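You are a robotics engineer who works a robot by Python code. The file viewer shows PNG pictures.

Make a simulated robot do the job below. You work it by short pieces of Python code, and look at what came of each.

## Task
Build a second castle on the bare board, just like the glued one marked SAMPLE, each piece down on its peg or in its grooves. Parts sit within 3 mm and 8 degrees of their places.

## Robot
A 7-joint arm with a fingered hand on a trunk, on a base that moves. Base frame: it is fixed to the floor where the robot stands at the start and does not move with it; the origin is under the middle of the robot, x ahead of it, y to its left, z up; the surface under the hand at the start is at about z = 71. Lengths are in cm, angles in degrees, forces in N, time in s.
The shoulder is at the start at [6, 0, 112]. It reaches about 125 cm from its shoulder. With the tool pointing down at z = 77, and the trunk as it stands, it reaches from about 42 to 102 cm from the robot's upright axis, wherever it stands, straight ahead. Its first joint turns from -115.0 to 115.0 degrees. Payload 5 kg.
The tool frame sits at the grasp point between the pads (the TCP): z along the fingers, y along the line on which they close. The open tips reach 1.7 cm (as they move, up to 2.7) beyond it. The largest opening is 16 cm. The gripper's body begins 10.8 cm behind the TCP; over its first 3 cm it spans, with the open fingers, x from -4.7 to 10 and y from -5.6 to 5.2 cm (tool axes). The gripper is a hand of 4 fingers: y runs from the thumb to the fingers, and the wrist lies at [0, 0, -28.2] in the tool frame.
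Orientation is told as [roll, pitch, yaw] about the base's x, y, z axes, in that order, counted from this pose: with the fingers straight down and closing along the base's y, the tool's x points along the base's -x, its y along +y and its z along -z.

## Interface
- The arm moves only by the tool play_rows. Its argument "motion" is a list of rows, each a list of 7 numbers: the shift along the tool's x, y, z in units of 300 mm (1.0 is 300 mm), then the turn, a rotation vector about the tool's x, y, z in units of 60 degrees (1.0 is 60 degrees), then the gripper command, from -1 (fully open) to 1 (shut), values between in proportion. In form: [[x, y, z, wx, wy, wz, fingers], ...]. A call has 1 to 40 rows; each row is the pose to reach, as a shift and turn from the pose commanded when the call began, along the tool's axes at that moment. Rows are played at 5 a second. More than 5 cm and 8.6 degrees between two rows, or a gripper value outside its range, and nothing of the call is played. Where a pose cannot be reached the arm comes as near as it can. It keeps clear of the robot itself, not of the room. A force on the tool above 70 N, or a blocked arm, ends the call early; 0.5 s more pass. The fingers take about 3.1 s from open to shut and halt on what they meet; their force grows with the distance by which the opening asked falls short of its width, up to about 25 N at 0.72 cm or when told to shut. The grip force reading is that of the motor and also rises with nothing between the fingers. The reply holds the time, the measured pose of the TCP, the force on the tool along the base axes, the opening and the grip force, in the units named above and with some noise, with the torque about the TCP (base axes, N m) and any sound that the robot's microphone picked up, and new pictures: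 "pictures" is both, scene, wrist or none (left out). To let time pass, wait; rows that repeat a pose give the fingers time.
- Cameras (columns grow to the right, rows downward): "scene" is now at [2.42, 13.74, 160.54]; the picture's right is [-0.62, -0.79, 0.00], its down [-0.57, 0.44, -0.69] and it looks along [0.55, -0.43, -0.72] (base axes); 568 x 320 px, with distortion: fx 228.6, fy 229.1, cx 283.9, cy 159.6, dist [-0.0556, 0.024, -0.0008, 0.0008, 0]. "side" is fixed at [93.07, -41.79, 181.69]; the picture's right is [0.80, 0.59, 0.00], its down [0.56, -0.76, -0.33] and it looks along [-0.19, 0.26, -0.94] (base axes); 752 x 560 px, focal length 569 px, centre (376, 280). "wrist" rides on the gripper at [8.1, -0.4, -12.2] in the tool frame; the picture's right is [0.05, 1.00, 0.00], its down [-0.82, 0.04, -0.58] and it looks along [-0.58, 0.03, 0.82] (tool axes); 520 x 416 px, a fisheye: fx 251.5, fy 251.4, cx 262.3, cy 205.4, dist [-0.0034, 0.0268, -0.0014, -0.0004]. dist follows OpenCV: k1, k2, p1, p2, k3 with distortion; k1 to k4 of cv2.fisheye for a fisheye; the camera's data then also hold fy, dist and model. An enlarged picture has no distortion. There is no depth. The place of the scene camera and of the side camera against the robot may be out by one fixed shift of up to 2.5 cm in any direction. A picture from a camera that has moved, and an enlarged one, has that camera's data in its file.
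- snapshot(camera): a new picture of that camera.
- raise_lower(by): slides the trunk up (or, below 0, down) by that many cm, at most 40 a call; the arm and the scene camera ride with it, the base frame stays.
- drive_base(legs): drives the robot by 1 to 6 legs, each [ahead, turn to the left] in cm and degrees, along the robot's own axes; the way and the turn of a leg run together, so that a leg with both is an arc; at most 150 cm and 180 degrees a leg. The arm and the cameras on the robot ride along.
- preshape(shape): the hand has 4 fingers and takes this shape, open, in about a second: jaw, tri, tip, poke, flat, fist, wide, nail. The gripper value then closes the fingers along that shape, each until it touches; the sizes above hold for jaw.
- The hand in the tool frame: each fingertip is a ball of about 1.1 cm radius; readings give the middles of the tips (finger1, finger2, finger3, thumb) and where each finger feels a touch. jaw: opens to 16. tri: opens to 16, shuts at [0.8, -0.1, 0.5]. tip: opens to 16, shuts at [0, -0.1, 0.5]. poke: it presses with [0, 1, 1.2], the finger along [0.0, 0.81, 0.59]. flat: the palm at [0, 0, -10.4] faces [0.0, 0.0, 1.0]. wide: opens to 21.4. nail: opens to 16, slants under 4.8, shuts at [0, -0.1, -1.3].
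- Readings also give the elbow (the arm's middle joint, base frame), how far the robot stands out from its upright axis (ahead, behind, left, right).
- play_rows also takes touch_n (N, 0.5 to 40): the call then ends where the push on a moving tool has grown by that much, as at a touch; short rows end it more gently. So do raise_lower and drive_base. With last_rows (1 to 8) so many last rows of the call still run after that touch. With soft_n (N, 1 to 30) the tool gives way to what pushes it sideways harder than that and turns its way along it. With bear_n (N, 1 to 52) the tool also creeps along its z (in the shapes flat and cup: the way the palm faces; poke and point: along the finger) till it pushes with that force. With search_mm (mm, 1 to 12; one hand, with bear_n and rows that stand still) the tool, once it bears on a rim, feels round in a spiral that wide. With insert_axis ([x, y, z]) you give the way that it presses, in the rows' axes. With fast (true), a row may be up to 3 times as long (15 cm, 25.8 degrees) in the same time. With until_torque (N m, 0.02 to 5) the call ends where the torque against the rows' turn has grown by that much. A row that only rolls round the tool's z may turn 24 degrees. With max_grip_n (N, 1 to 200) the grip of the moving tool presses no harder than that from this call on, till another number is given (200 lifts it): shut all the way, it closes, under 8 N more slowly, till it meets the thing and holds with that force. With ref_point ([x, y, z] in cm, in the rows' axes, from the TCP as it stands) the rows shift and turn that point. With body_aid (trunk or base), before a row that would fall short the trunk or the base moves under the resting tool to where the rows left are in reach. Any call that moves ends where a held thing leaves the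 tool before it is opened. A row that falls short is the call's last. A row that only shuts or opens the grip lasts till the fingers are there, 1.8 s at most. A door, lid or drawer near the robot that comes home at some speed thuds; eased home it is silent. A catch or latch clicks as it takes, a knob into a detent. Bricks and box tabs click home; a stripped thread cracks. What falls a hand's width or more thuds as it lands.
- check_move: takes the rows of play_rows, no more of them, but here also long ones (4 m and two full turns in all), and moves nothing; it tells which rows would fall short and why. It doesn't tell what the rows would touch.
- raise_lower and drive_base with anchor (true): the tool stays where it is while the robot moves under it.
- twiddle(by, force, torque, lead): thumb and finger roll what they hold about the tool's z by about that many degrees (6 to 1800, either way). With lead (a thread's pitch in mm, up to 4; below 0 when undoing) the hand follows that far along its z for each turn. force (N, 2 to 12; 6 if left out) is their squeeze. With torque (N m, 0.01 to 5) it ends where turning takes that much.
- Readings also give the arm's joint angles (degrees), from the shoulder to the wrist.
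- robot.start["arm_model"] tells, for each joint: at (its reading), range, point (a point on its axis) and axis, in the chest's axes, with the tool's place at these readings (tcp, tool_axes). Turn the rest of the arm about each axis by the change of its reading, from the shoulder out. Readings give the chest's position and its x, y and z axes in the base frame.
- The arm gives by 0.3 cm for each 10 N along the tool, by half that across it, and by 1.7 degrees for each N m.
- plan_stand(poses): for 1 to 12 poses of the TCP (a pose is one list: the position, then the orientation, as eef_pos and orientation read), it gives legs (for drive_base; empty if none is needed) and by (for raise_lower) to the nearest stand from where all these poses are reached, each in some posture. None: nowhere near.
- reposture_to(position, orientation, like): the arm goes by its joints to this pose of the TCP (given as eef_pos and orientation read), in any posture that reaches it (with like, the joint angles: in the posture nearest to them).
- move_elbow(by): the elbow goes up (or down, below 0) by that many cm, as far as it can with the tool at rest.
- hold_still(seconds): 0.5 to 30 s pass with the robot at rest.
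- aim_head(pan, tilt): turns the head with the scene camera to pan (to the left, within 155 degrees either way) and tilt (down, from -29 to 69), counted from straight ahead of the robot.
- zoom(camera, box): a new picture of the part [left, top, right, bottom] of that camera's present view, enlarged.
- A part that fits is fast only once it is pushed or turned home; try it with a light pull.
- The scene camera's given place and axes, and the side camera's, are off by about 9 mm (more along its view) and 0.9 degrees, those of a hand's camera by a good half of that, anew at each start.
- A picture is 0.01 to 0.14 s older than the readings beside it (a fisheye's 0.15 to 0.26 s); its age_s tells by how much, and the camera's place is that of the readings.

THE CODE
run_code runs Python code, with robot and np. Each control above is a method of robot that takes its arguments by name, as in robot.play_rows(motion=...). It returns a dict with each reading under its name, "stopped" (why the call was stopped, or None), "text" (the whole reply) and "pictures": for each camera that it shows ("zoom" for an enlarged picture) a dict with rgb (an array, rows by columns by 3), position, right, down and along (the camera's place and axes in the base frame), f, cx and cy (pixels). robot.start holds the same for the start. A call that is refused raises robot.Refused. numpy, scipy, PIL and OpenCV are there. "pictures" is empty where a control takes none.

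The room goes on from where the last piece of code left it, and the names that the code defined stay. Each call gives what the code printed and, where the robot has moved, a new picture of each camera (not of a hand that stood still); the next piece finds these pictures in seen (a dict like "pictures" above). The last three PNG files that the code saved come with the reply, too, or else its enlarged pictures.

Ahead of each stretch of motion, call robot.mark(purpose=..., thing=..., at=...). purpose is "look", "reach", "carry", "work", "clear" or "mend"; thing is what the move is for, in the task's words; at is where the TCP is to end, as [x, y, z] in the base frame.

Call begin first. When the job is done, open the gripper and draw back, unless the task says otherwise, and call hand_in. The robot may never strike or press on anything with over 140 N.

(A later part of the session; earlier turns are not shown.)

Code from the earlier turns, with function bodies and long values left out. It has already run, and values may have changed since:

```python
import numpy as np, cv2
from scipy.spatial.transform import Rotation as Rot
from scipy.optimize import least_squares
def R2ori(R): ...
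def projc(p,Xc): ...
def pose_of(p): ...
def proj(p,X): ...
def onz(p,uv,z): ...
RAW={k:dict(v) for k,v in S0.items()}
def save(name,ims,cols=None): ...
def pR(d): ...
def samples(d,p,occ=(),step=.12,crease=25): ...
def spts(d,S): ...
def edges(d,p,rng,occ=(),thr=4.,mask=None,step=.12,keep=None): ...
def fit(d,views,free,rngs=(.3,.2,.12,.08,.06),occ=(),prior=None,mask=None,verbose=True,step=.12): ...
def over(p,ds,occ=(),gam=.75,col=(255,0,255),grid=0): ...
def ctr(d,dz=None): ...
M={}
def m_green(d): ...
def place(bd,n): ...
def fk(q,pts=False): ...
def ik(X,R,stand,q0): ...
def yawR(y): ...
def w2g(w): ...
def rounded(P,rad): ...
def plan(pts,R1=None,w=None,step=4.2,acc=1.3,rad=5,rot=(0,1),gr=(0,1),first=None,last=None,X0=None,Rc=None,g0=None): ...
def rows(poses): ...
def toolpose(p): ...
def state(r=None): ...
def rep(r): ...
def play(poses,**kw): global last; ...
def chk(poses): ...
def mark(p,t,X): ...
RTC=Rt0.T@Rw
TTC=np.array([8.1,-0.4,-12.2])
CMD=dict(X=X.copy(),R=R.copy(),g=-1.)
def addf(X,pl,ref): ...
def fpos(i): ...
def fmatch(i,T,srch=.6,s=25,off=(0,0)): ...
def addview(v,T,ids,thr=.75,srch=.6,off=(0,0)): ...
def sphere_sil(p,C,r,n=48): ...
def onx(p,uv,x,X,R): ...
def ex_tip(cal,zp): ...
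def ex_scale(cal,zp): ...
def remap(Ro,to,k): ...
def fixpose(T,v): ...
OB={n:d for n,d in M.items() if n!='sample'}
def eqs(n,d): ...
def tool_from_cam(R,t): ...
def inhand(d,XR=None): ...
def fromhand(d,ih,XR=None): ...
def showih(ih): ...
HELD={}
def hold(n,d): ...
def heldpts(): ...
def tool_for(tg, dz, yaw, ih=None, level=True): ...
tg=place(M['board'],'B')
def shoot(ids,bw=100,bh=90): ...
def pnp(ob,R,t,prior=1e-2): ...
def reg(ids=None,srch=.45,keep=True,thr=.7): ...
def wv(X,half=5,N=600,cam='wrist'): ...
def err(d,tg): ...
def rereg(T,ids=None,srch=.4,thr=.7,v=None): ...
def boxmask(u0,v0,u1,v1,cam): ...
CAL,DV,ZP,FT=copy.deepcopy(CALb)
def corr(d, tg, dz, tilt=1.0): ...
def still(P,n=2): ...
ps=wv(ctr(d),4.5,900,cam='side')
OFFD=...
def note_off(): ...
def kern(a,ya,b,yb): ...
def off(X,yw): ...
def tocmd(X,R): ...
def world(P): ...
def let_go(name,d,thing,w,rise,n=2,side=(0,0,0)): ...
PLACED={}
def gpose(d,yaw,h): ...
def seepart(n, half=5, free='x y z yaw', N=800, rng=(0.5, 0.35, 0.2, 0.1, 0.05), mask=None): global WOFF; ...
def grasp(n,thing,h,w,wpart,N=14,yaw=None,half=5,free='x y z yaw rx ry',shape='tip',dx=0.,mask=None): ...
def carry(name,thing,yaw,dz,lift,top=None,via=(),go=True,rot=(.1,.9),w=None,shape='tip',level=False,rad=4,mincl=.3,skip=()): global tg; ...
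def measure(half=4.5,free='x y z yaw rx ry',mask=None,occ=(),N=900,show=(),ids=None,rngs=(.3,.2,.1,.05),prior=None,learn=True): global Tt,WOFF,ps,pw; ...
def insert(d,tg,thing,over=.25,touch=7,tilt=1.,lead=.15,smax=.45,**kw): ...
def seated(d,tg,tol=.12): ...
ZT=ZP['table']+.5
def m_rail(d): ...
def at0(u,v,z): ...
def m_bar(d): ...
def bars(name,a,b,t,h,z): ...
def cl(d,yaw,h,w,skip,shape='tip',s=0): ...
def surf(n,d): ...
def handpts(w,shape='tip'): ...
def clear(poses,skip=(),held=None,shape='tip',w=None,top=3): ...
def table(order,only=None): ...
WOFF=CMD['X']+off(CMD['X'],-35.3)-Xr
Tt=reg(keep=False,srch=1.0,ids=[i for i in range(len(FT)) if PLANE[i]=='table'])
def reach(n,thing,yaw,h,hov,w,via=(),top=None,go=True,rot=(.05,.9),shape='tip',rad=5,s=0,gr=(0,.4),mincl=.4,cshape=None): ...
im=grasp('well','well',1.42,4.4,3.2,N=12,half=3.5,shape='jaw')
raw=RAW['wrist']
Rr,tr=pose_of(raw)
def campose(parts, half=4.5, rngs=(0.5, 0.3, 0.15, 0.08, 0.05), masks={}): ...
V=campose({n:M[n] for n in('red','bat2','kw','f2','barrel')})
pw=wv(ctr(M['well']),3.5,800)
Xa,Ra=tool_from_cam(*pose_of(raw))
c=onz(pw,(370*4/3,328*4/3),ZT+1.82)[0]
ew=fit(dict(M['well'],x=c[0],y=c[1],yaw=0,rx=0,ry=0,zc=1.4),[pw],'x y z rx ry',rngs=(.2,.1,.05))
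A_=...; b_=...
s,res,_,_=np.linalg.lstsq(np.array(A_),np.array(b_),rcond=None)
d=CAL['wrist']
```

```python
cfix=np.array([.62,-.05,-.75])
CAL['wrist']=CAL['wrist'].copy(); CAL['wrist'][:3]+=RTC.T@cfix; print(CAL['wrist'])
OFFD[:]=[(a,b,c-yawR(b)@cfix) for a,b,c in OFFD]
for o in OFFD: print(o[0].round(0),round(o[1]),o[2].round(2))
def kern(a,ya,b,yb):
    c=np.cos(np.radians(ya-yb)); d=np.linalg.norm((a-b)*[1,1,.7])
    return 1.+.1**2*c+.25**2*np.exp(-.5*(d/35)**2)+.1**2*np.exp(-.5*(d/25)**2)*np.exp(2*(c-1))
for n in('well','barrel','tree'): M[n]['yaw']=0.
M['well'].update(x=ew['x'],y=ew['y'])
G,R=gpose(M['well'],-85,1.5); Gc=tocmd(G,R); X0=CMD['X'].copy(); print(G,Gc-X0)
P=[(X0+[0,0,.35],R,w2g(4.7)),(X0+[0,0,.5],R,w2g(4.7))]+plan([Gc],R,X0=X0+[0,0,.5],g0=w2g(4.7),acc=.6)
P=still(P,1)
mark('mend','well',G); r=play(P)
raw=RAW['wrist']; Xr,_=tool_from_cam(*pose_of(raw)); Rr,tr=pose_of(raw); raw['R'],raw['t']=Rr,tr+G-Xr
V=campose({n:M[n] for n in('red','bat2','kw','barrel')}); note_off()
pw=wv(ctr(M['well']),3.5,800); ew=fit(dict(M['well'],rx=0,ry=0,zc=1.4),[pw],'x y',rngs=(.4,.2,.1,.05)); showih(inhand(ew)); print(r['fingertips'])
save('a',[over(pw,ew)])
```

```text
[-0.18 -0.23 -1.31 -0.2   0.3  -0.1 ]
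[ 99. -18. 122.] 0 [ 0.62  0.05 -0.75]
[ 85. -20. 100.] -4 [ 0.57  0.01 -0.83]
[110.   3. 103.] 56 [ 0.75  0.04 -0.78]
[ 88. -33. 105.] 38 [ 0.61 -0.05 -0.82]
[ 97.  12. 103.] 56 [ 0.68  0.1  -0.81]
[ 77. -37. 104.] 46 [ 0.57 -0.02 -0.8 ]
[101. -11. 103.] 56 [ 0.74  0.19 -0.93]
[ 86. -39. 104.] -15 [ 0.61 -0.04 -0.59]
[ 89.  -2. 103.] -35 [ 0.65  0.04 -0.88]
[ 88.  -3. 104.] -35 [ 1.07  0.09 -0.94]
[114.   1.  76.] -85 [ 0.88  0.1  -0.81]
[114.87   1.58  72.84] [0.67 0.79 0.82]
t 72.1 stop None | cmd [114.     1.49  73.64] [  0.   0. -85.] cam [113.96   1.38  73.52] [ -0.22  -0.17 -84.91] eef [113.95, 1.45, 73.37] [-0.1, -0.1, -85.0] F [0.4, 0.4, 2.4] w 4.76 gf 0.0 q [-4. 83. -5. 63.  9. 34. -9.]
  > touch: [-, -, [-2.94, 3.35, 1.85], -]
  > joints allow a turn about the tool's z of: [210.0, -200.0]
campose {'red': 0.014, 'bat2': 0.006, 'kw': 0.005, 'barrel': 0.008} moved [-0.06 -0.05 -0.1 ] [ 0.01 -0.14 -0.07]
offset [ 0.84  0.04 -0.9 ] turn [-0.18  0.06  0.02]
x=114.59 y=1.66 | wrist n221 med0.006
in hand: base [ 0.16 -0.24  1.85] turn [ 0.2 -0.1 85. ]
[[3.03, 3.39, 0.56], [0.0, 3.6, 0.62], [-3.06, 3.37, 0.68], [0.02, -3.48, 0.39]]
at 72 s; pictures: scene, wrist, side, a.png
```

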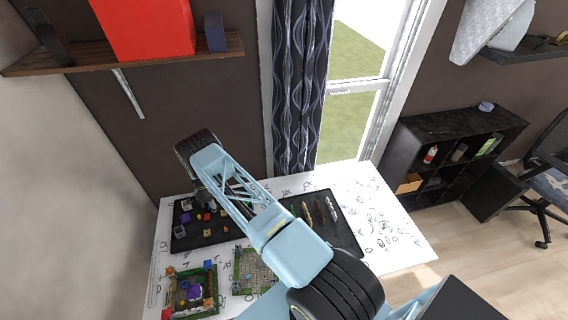

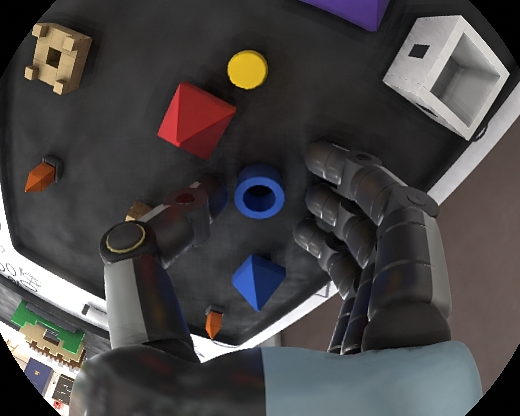

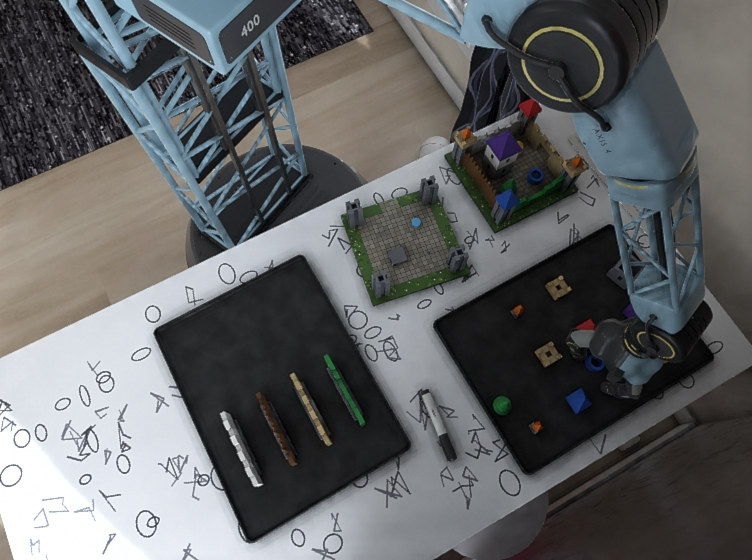

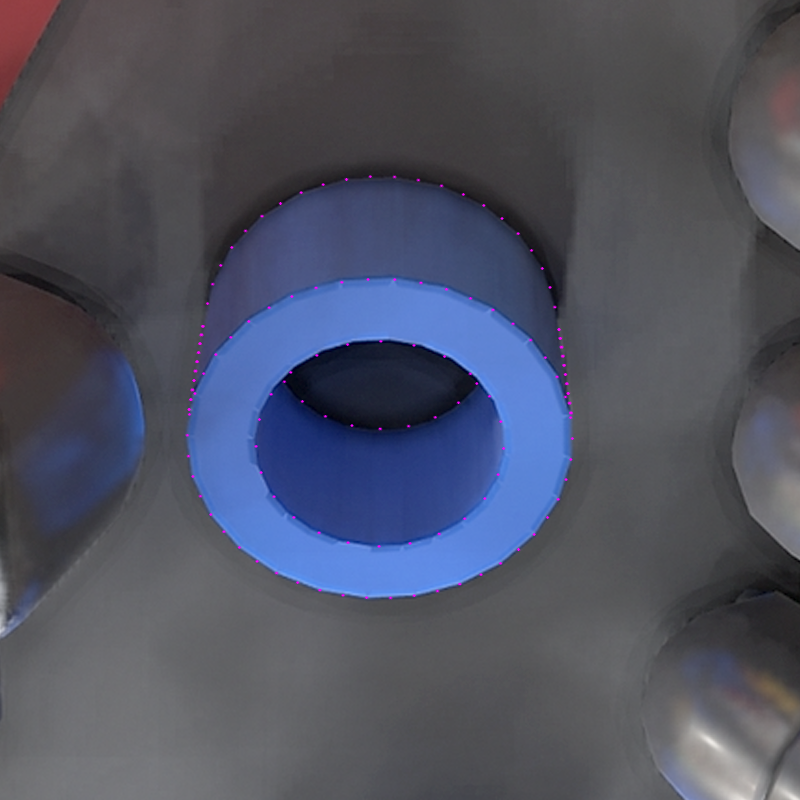

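```python
M['well'].update(x=ew['x'],y=ew['y'])
Gc=CMD['X']+CMD['R']@[.15,-.12,-.13]; Gw=tool_from_cam(*pose_of(RAW['wrist']))[0]+Gc-CMD['X']
r=play([(Gc,CMD['R'],w2g(4.2)),(Gc,CMD['R'],w2g(3.6)),(Gc,CMD['R'],w2g(2.0))],max_grip_n=12); print(r['fingertips'])
raw=RAW['wrist']; Rr,tr=pose_of(raw); Xr,_=tool_from_cam(Rr,tr); raw['R'],raw['t']=Rr,tr+Gw-Xr
pw=wv(ctr(M['well']),3.5,800); ew=fit(dict(M['well'],rx=0,ry=0,zc=1.4),[pw],'x y z rx ry',rngs=(.3,.2,.1,.05)); hold('well',ew); save('b',[over(pw,ew)])
if abs(HELD['ih'][0][0])<.35:
    r=carry('well','well',-108,1.3,7.0,top=82.5,via=[[84,5,84]],shape='jaws',go=False)
```

```text
t 74.6 stop None | cmd [113.87   1.63  73.77] [  0.   0. -85.] cam [113.91   1.38  73.62] [ -0.37  -0.13 -85.04] eef [113.83, 1.6, 73.41] [-0.2, -0.1, -85.0] F [0.5, 0.3, 0.6] w 2.42 gf 9.7 q [-4. 83. -5. 64.  9. 34. -9.]
  > mean force: [-0.17, -0.04, 0.14]
  > touch: [-, [0.14, 2.15, 0.62], -, [0.31, -1.2, 0.37]]
  > joints allow a turn about the tool's z of: [210.0, -200.0]
[[3.07, 1.76, 0.55], [-0.03, 2.95, 0.6], [-2.99, 1.8, 0.46], [0.04, -2.23, 0.37]]
x=114.71 y=1.31 z=70.21 rx=-2.92 ry=-5.24 | wrist n110 med0.018
in hand: base [-0.43  0.11  2.66] turn [-2.8 -5.6 85. ]
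at 75 s; pictures: scene, wrist, side, b.png
```

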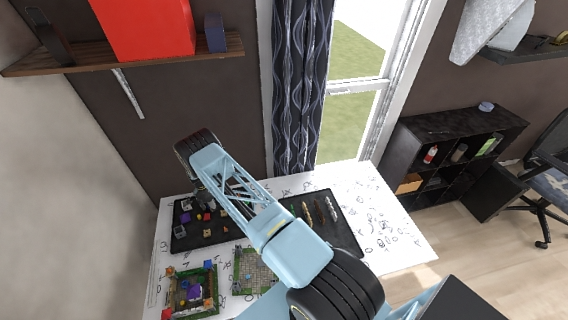

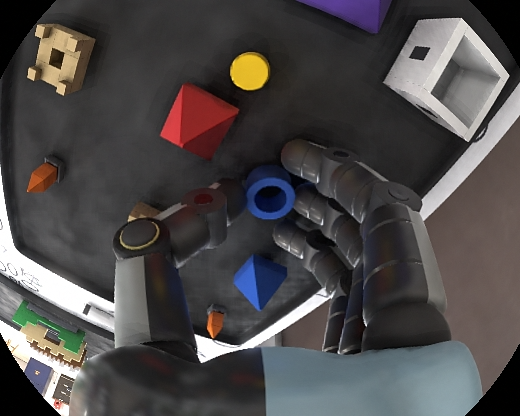

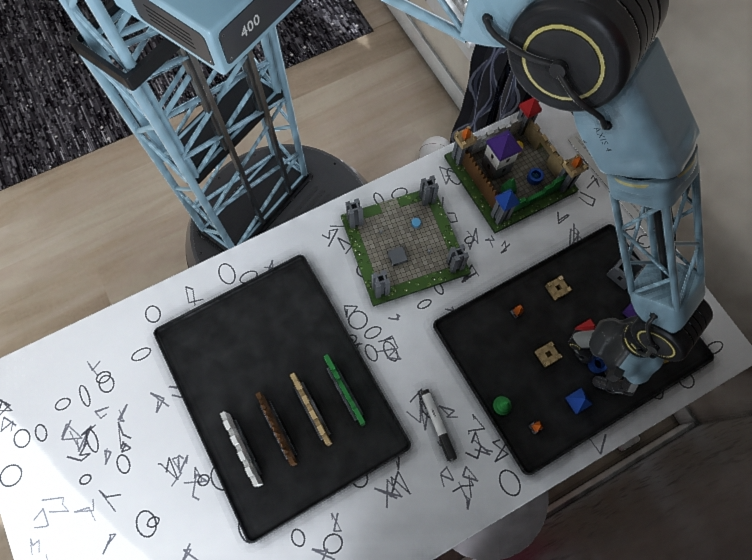

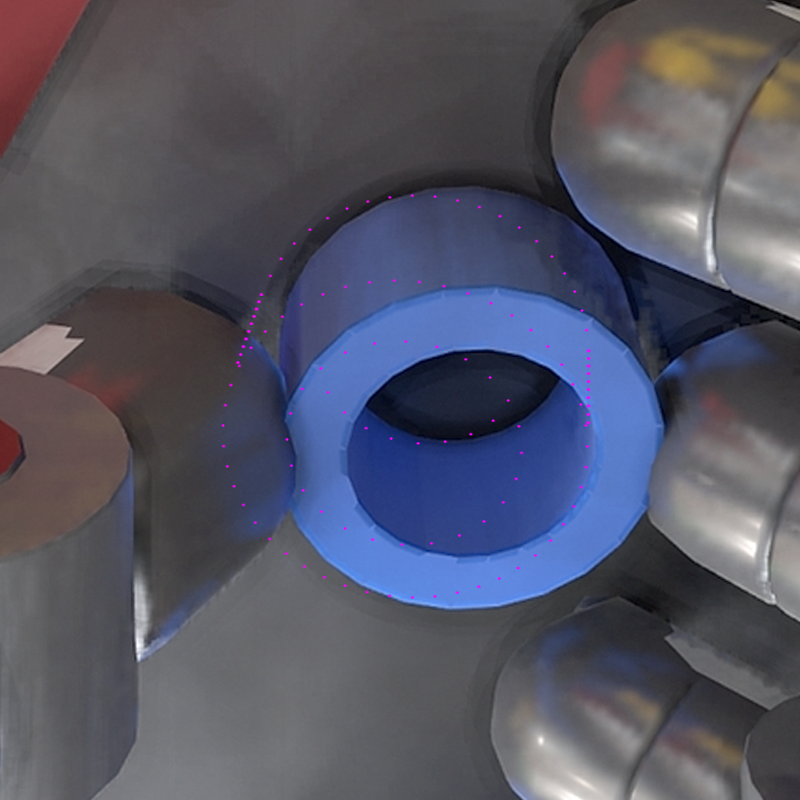

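```python
def coarse(d,p,span=.9,occ=(),st=.07):
    S=samples(d,p,occ,.15); P,E=spts(d,S); im=cv2.GaussianBlur((255*(p['rgb']/255.)**.7).astype(np.float32),(0,0),2.0)
    gx=cv2.Sobel(im,cv2.CV_32F,1,0)/8; gy=cv2.Sobel(im,cv2.CV_32F,0,1)/8; H,W=im.shape[:2]
    uv=proj(p,P); tg_=proj(p,P+.01*E/np.linalg.norm(E,axis=1,keepdims=True))-uv; tg_/=np.linalg.norm(tg_,axis=1,keepdims=True); best=(-1,0,0)
    for a in np.arange(-span,span+1e-6,st):
        for b in np.arange(-span,span+1e-6,st):
            u=np.clip(proj(p,P+[a,b,0]).astype(int),0,[W-1,H-1])
            g=np.linalg.norm(-gx[u[:,1],u[:,0]]*tg_[:,1:2]+gy[u[:,1],u[:,0]]*tg_[:,0:1],axis=1); s=np.sqrt(np.minimum(g,8)).mean()
            if s>best[0]: best=(s,a,b)
    return dict(d,x=d['x']+best[1],y=d['y']+best[2])
ew=fit(coarse(dict(M['well'],rx=0,ry=0,zc=1.4),pw),[pw],'x y z rx ry',rngs=(.2,.1,.05)); hold('well',ew); save('b',[over(pw,ew)])
r=carry('well','well',-108,1.3,7.0,top=82.5,via=[[84,5,84]],shape='jaws',go=False,w=3.8)
```

```text
x=115.15 y=1.80 z=70.96 rx=-0.95 ry=2.88 | wrist n214 med0.003
in hand: base [0.09 0.4  1.91] turn [-0.8  2.5 85.1]
19 every row is in reach [('board', 0.59), ('A', 1.82), ('tray', 1.92), ('B', 2.04)] | seated [('board', 0.21), ('tray', 0.9), ('A', 1.82)]
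NOT PLAYED
at 75 s; pictures: scene, wrist, side, b.png
```

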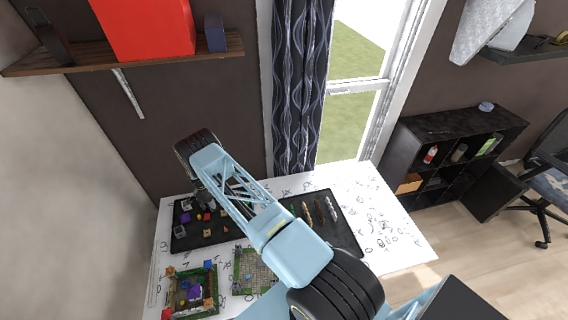

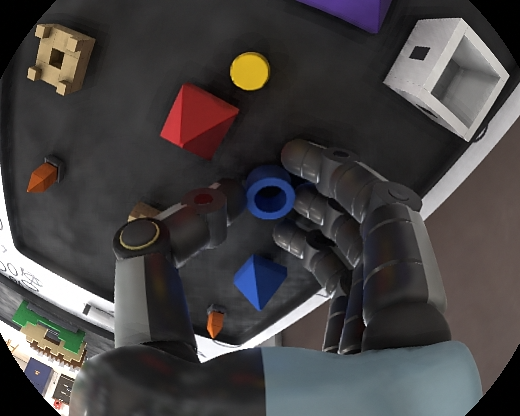

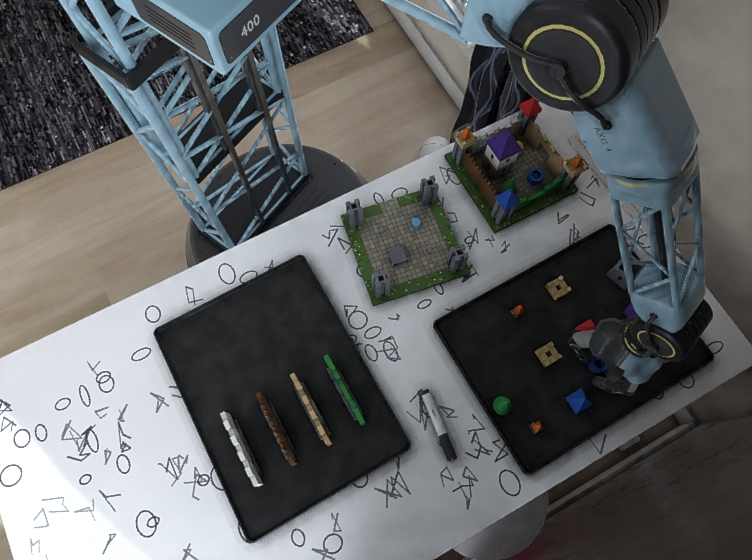

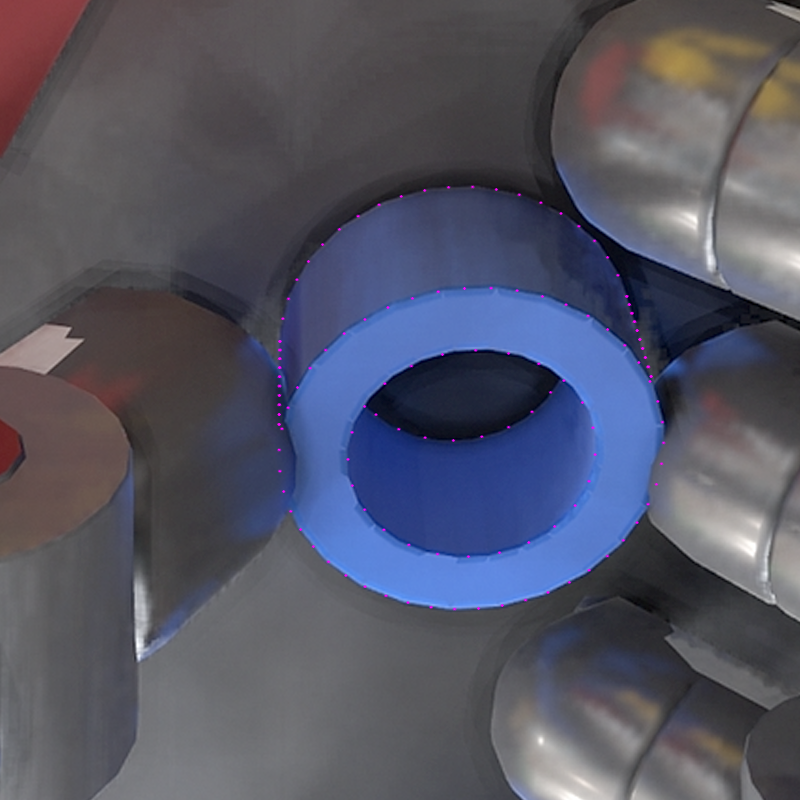

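```python
def measure(half=4.5,free='x y z yaw rx ry',mask=None,occ=(),N=900,show=(),ids=None,rngs=(.3,.2,.1,.05),prior=None,learn=True,crs=.5):
    global WOFF,Tt,pw,ps
    raw=RAW['wrist']; raw.pop('R',None); raw.pop('t',None)
    Xr,Rr=tool_from_cam(*pose_of(raw)); WOFF=CMD['X']+off(CMD['X'],R2ori(CMD['R'])[2])-Xr
    Tt=reg(ids,keep=False,srch=.47); rereg(Tt,ids,srch=.25)
    if learn: note_off()
    d=fromhand(HELD['d'],HELD['ih']); pw=wv(ctr(d),half,N); ps=wv(ctr(d),half,N,cam='side')
    if d.get('sym',90)==0: free=free.replace(' yaw','')
    if crs: d=coarse(d,pw,crs,occ)
    e=fit(d,[pw],free,rngs=rngs,step=.06,mask=mask,occ=occ,prior=prior); HELD['ih']=inhand(e); HELD['d']=e; showih(HELD['ih']); err(e,tg)
    save('a',[cv2.resize(over(p,[e]+list(show),occ=[e]+list(occ),gam=.7),(700,700),interpolation=cv2.INTER_AREA) for p in(pw,ps)]); return e
r=carry('well','well',-108,1.3,7.0,top=82.5,via=[[84,5,84]],shape='jaws',w=3.8,level=True)
if r: d2=measure(half=3.5,show=[M['board']])
```

```text
19 every row is in reach [('board', 0.64), ('A', 1.77), ('tray', 1.99), ('B', 2.11)] | seated [('board', 0.17), ('tray', 0.86), ('A', 1.77)]
t 78.9 stop None | cmd [68.82  5.09 75.68] [   2.6    0.6 -108. ] cam [68.99  5.08 75.29] [   2.68    0.39 -108.1 ] eef [68.82, 5.03, 75.26] [2.7, 0.4, -107.9] F [0.7, 0.4, 0.7] w 2.05 gf 1.4 q [  1.  73.   8. 133.  18. -30.   4.]
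  > mean force: [0.14, 0.04, -0.16]
  > touch: [-, [0.06, 1.89, 0.7], -, [0.31, -1.31, 0.38]]
  > joints allow a turn about the tool's z of: [200.0, -250.0]
reg 17 tiles 15 of 15 marks, med 0.006 shift [ 0.59  0.03 -0.63  0.03  0.05  0.06]
rereg 16 of 16 marks, med 0.004 shift [-0.01 -0.    0.    0.01 -0.01  0.01]
offset [ 0.76  0.02 -1.02] turn [-0.15 -0.   -0.03]
x=69.96 y=5.15 z=72.58 rx=-0.67 ry=-3.04 | wrist n423 med0.004
in hand: base [0.15 0.33 2.09] turn [-0.1 -0.5 85.1]
base off by [-0.06  0.03  1.  ] yaw 0.00 tilt -0.67 -3.04
at 79 s; pictures: scene, wrist, side, a.png
```

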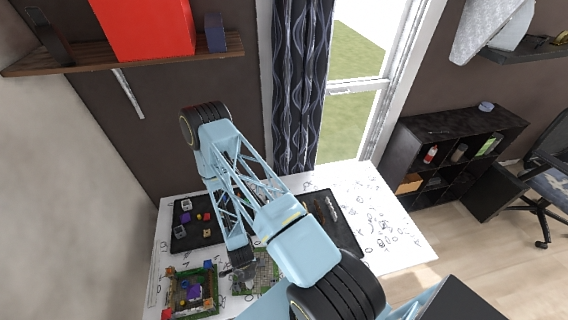

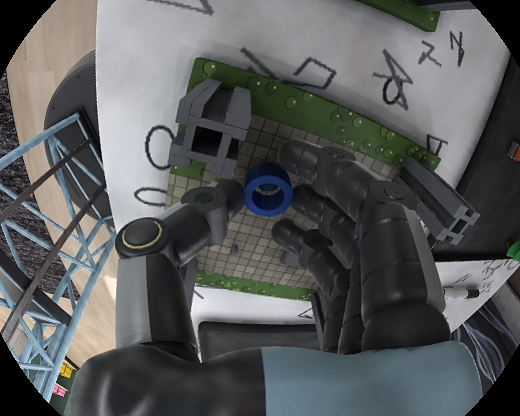

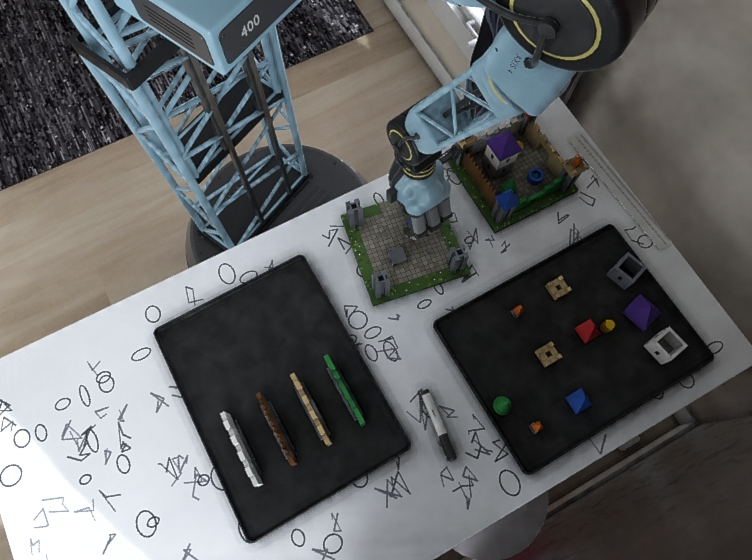

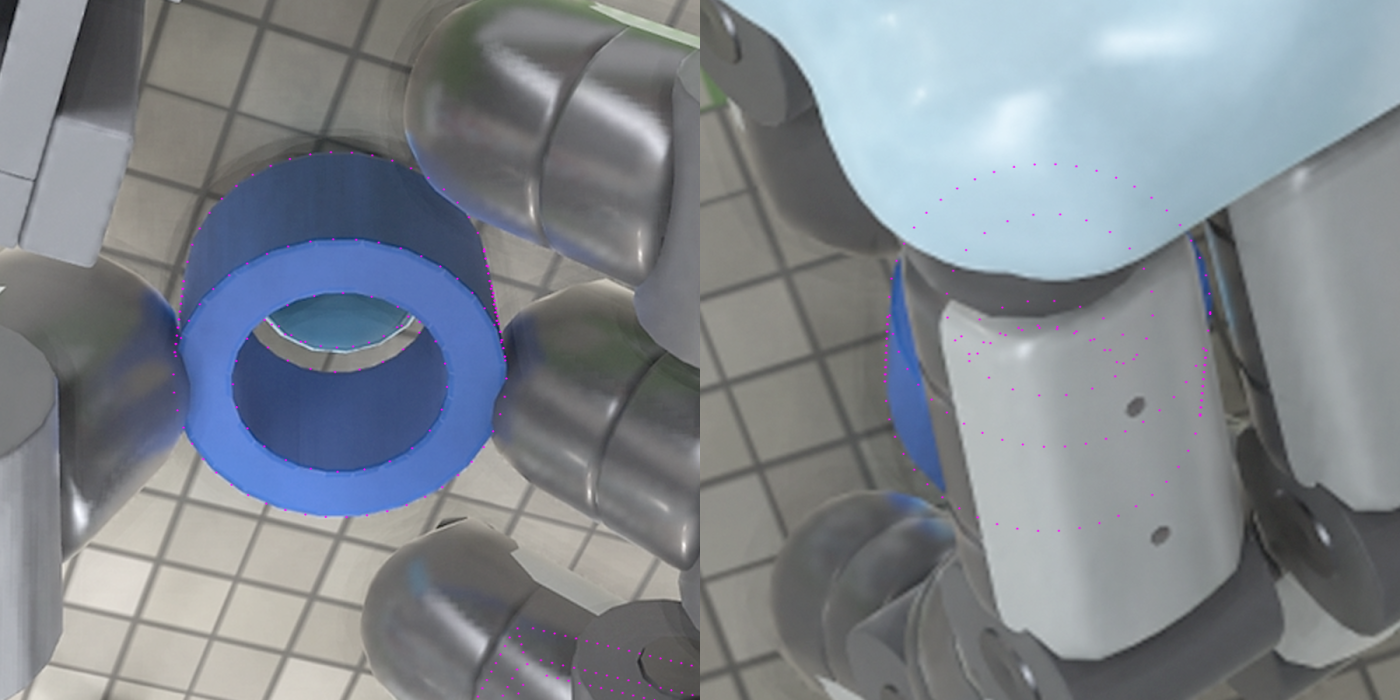

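```python
r=insert(d2,tg,'well',lead=.03,over=.15,touch=6)
d3=measure(half=3.5,show=[M['board']],learn=False); seated(d3,tg)
```

```text
base off by [-0.06  0.03  1.  ] yaw 0.00 tilt -0.67 -3.04
t 81.0 stop None | cmd [68.99  5.04 74.55] [  -0.5    0.3 -108. ] cam [68.91  5.04 74.2 ] [  -0.47    0.2  -108.07] eef [68.85, 5.01, 74.31] [-0.4, 0.3, -108.0] F [-0.2, 0.3, 2.1] w 2.11 gf 2.6 q [  2.  74.   8. 131.  18. -25.   3.]
  > touch: [-, [0.12, 1.87, 0.73], -, [0.24, -1.35, 0.43]]
  > joints allow a turn about the tool's z of: [210.0, -270.0]
reg 16 tiles 11 of 11 marks, med 0.004 shift [ 0.79  0.04 -0.59 -0.05 -0.06  0.05]
rereg 12 of 12 marks, med 0.005 shift [ 0.   -0.   -0.   -0.    0.   -0.01]
x=70.10 y=5.12 z=71.56 rx=-0.15 ry=0.78 | wrist n353 med0.003
in hand: base [0.15 0.35 2.05] turn [-0.6  0.2 85. ]
base off by [-0.02  0.01 -0.02] yaw 0.00 tilt -0.15 0.78
seated
at 81 s; pictures: scene, wrist, side, a.png
```

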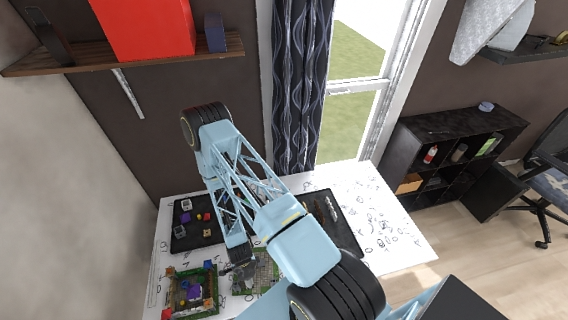

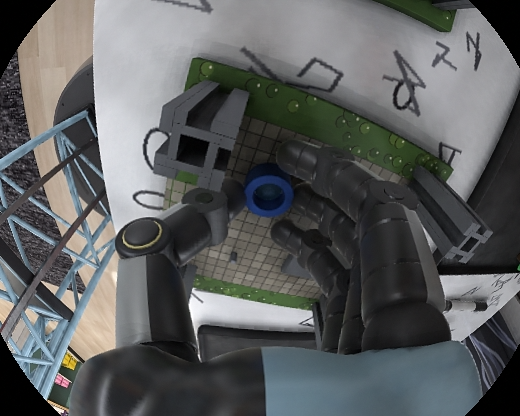

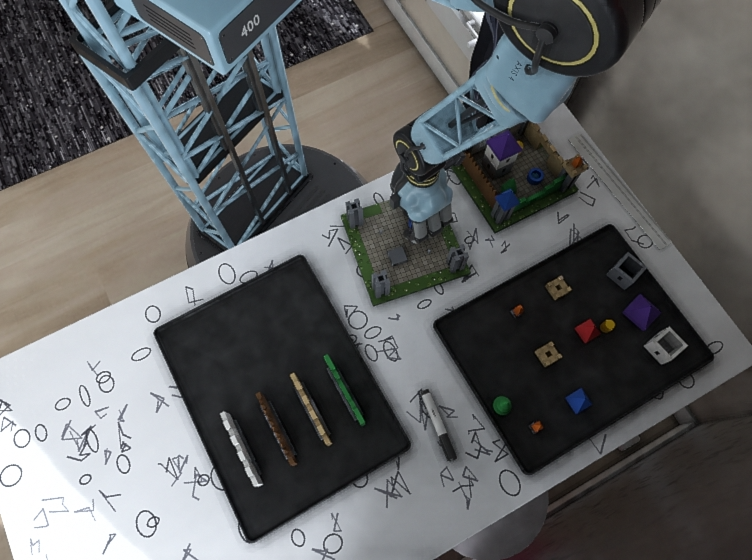

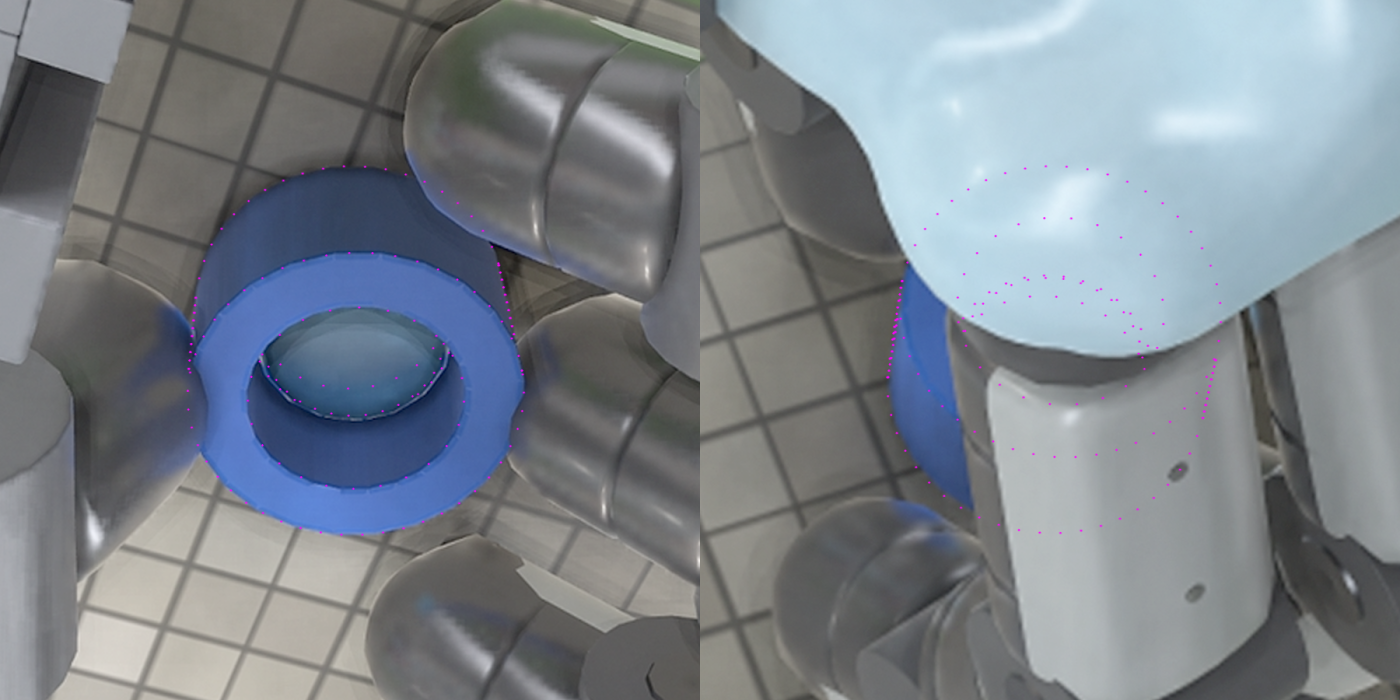

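```python
def let_go(name,d,thing,w,rise,n=1,side=(0,0,0),shape='tip',mincl=-.1):
    OB[name]=dict(d); PLACED[name]=dict(d); X0=CMD['X']
    P=[(X0,CMD['R'],w2g(w))]*n; P+=plan([X0+[0,0,rise]+np.array(side)],g0=w2g(w),acc=1.6,first=.7,last=2.0)
    c=clear(world(P[n:]),shape=shape); print('clear',c,chk(P))
    if [v for k,v in c if k not in('tray','board')][0]<mincl: print('NOT PLAYED'); return
    HELD.clear(); mark('clear',thing,P[-1][0]); return play(P)
let_go('well',d3,'well',5.0,8.0,shape='jaw')
t=place(M['board'],'tree')
for sh in('tip','jaws'):
    print(sh,'PICK',' | '.join('%d:%s %.1f'%(y,*cl(M['tree'],y,2.62,4.2,['tree'],sh)) for y in range(-240,-80,10)))
    print(sh,'PLACE',' | '.join('%d:%s %.1f'%(y,*cl(t,y,2.62,4.2,['tree'],sh)) for y in list(range(-245,-120,5))+list(range(20,90,5))))
```

```text
clear [('well', 0.56), ('board', 1.23), ('tray', 1.92)] every row is in reach
t 83.8 stop None | cmd [68.99  5.04 82.55] [  -0.5    0.3 -108. ] cam [69.01  5.11 82.38] [  -0.53    0.12 -108.09] eef [68.94, 5.09, 82.28] [-0.4, 0.3, -108.0] F [-0.1, 0.4, 0.3] w 5.12 gf 0.1 q [  1.  63.   8. 138.  19. -21.   3.]
  > joints allow a turn about the tool's z of: [250.0, -290.0]
tip PICK -240:rimF1_2 0.3 | -230:pen1 0.2 | -220:pen1 0.2 | -210:rimF1_2 0.3 | -200:pen1 0.2 | -190:pen1 0.2 | -180:rimF1_2 0.3 | -170:rimF1_2 0.3 | -160:rimF1_2 0.3 | -150:rimF1_2 0.3 | -140:rimF1_2 0.5 | -130:rimF1_2 0.8 | -120:rimF1_3 1.0 | -110:rimF1_3 0.8 | -100:rimF2_0 1.1 | -90:rimF1_2 0.7
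tip PLACE -245:B -0.9 | -240:B -0.6 | -235:B -0.2 | -230:B 0.2 | -225:B 0.6 | -220:C -0.1 | -215:C -1.0 | -210:C -1.9 | -205:C -2.0 | -200:C -1.1 | -195:C -0.2 | -190:C -0.4 | -185:C -1.5 | -180:C -2.4 | -175:C -1.7 | -170:C -0.9 | -165:C 0.0 | -160:C 1.0 | -155:board 1.4 | -150:board 1.4 | -145:board 1.4 | -140:board 1.4 | -135:board 1.4 | -130:B 1.2 | -125:B 1.0 | 20:A -2.1 | 25:A -2.1 | 30:A -1.3 | 35:A -0.2 | 40:A -0.6 | 45:A -1.5 | 50:A -2.3 | 55:A -1.8 | 60:A -0.9 | 65:A -0.0 | 70:B -0.0 | 75:B -0.4 | 80:B -0.8 | 85:B -1.1
jaws PICK -240:rimF1_2 0.3 | -230:rimF1_2 0.3 | -220:rimF1_1 0.3 | -210:rimF1_2 0.3 | -200:rimF1_2 0.3 | -190:rimF1_2 0.3 | -180:rimF1_2 0.3 | -170:rimF1_2 0.3 | -160:rimF1_2 0.3 | -150:rimF1_2 0.3 | -140:rimF1_2 0.3 | -130:rimF1_2 0.3 | -120:rimF1_2 0.3 | -110:rimF1_2 0.3 | -100:rimF1_2 0.3 | -90:rimF1_2 0.3
jaws PLACE -245:B -0.9 | -240:B -0.6 | -235:B -0.2 | -230:B 0.2 | -225:B 0.6 | -220:B 1.0 | -215:board 1.3 | -210:board 1.1 | -205:board 1.0 | -200:board 0.9 | -195:board 0.8 | -190:board 0.7 | -185:board 0.7 | -180:board 0.7 | -175:B 0.5 | -170:B 0.2 | -165:B -0.0 | -160:B -0.2 | -155:B -0.3 | -150:B -0.5 | -145:B -0.7 | -140:B -0.9 | -135:B -1.1 | -130:B -1.3 | -125:B -1.6 | 20:well 0.2 | 25:well 0.3 | 30:well 0.5 | 35:well 0.7 | 40:well 1.0 | 45:well 1.3 | 50:well 1.2 | 55:well 1.2 | 60:B 0.8 | 65:B 0.4 | 70:B -0.0 | 75:B -0.4 | 80:B -0.8 | 85:B -1.1
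at 84 s; pictures: scene, wrist, side
```

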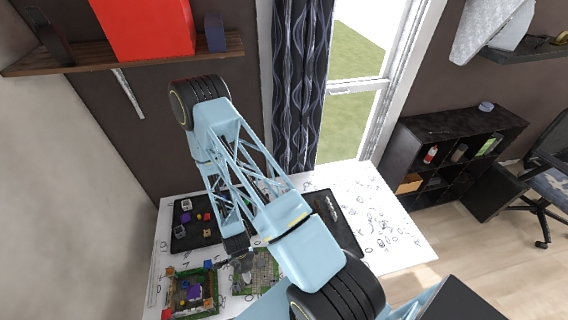

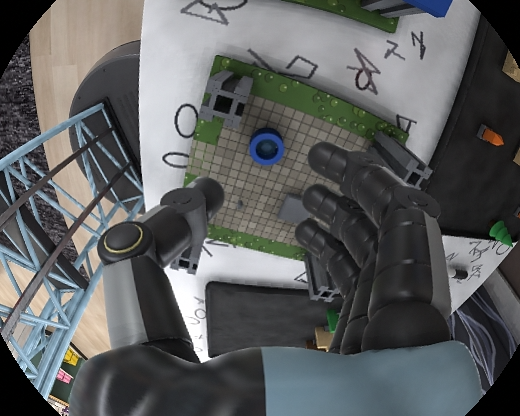

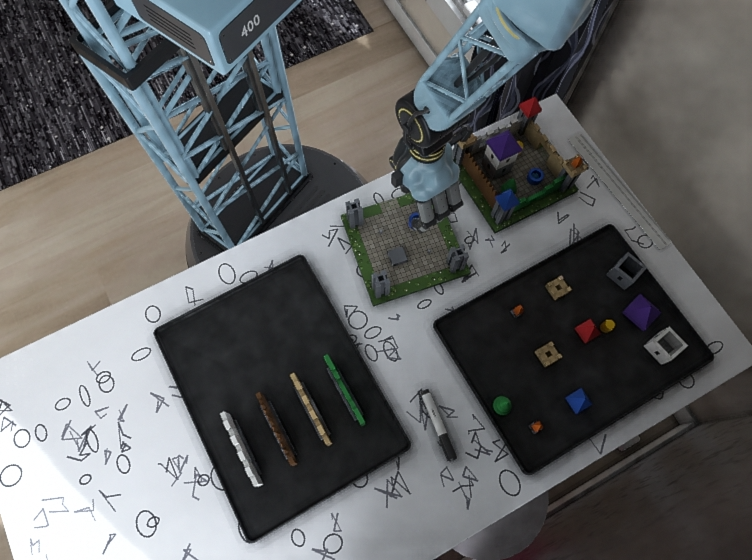

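```python
c=clear(world([(CMD['X'],CMD['R'],w2g(w)) for w in(5,10,16)])); print(c)
if c[0][1]>.8:
    mark('reach','tree',gpose(M['tree'],-120,2.62)[0])
    r=robot.preshape(shape='tip'); CMD['g']=-1.; print(r['stopped'],r['fingertips'])
    r=reach('tree','tree',-120,2.62,3.6,4.6,top=82.5,via=[CMD['X']+[4,-2.3,1.2]],gr=(0,.15))
    if r: print(r['fingertips']); im,e=seepart('tree',half=4.5,free='x y z',rng=(.5,.3,.15,.08,.05)); save('a',[im])
```

```text
[('B', 1.76), ('A', 3.68), ('tray', 8.86)]
None [[2.97, 11.61, -0.87], [-0.02, 9.03, 0.75], [-3.0, 11.77, -0.93], [0.03, -8.95, 0.55]]
16 every row is in reach [('B', 1.78), ('tree', 1.85), ('tray', 4.97)] at grasp [('rimF1_3', 1.0), ('rimF2_0', 1.11), ('rimF1_2', 1.22)]
t 88.0 stop None | cmd [103.95 -16.13  78.48] [   0.    0. -120.] cam [104.09 -16.24  78.31] [  -0.01   -0.37 -119.91] eef [103.92, -16.16, 78.16] [0.1, -0.2, -119.9] F [-0.2, 0.5, 0.3] w 4.57 gf 0.0 q [ 7. 73. -8. 85. 19. 24.  3.]
  > mean force: [-0.14, -0.28, -0.28]
  > joints allow a turn about the tool's z of: [200.0, -230.0]
[[2.95, 12.55, -1.45], [0.03, 3.2, 0.56], [-2.92, 12.02, -1.3], [0.01, -3.62, 0.42]]
x=104.67 y=-15.89 z=70.86 | wrist n141 med0.006
shift [ 0.02 -0.09  0.03] yaw 0.0
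offset [ 0.85  0.   -0.88] turn [-0.32  0.19  0.09]
at 88 s; pictures: scene, wrist, side, a.png
```

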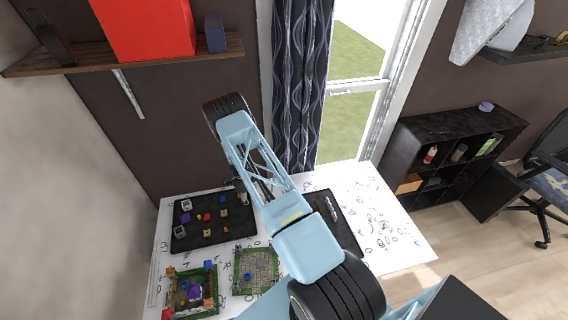

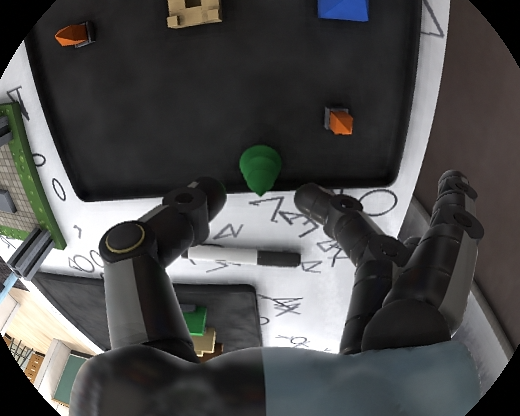

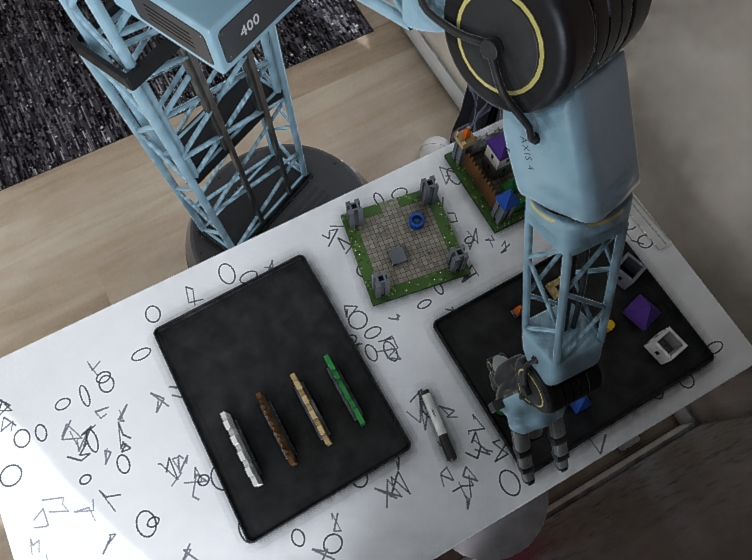

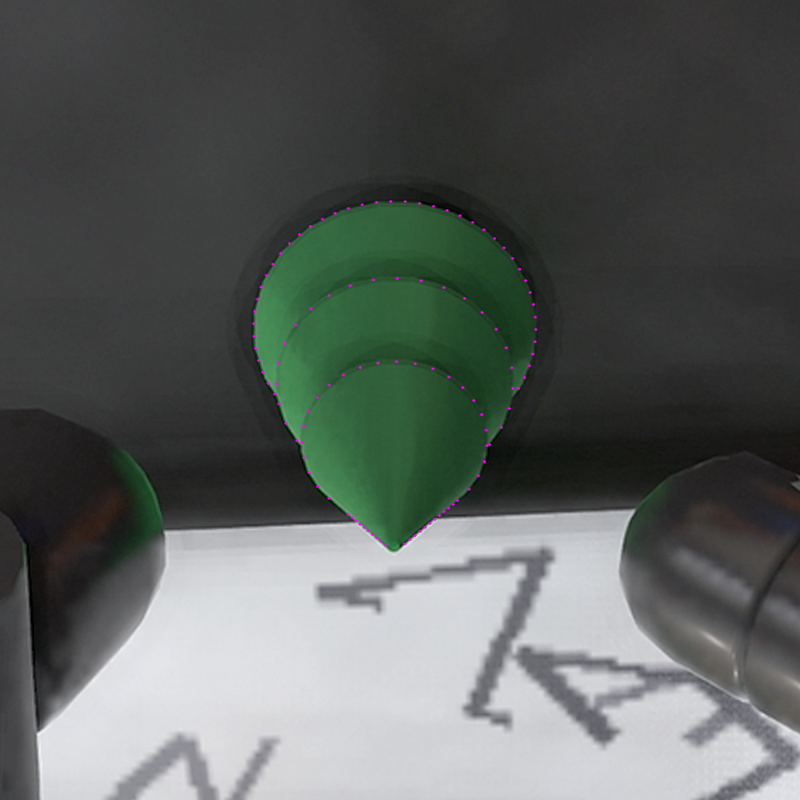

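```python
def grasp(n,thing,h,w,wpart,N=14,yaw=None,half=5,free='x y z yaw rx ry',shape='tip',s=0.,mask=None,dxy=(0,0),close=None,occ=(),crs=.6):
    d=M[n]; Xa,Ra=tool_from_cam(*pose_of(RAW['wrist'])); yw=R2ori(Ra)[2]
    if yaw is None: yaw=yw if d.get('sym',90)==0 else d['yaw']+90*round((yw-d['yaw'])/90)
    if d.get('sym',90)==0: free=free.replace(' yaw','')
    G,R=gpose(d,yaw,h); G=G+pR(d)@[s,0,0]+R@[dxy[0],dxy[1],0]; Gc=CMD['X']+G-Xa; dy=(yaw-yw+180)%360-180; Rc=yawR(R2ori(CMD['R'])[2]+dy); dz=CMD['X'][2]-Gc[2]
    P=plan([Gc+[0,0,dz*.6],Gc],Rc,w=w,rad=1.5,gr=(0,.3),acc=1.0,last=.3)
    print('way down',clear([(X+Xa-CMD['X'],R_,g) for X,R_,g in P],shape=shape))
    P+=[(Gc,Rc,w2g(x)) for x in close or (max(wpart+.5,(w+wpart)/2-.3),max(0,wpart-1.3))]
    mark('reach',thing,G); r=play(P,max_grip_n=N)
    raw=RAW['wrist']; R_,t_=pose_of(raw); Xr,_=tool_from_cam(R_,t_); raw['R'],raw['t']=R_,t_+G-Xr
    d=dict(d,rx=0,ry=0,zc=h); p=wv(ctr(d),half,800); print(r['fingertips'])
    e=fit(coarse(d,p,crs,occ),[p],free,rngs=(.3,.2,.1,.05),mask=mask,occ=occ); hold(n,e); return over(p,e,occ=occ)
im=grasp('tree','tree',2.62,4.3,2.6,N=10,half=4.5,close=(3.3,1.2)); save('a',[im])
```

```text
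way down [('tree', 0.67), ('rimF1_3', 1.0), ('rimF2_0', 1.11)]
t 91.2 stop None | cmd [103.93 -16.04  74.85] [   0.    0. -120.] cam [104.02 -16.01  74.66] [   0.     -0.28 -119.99] eef [103.83, -16.21, 74.51] [0.1, -0.2, -119.9] F [-1.0, 0.1, -0.3] w 2.19 gf 9.6 q [ 8. 76. -8. 82. 19. 23.  3.]
  > mean force: [-0.12, 0.26, 0.27]
  > touch: [-, [-0.05, 1.41, 0.68], -, [0.08, -1.36, 0.58]]
  > joints allow a turn about the tool's z of: [200.0, -230.0]
[[3.0, 11.08, -0.26], [-0.05, 2.14, 0.64], [-2.96, 11.21, -0.58], [0.02, -2.32, 0.42]]
x=104.83 y=-15.95 z=71.05 rx=-0.19 ry=2.44 | wrist n128 med0.007
in hand: base [ 0.05 -0.09  2.91] turn [  0.1   2.3 120. ]
at 91 s; pictures: scene, wrist, side, a.png
```

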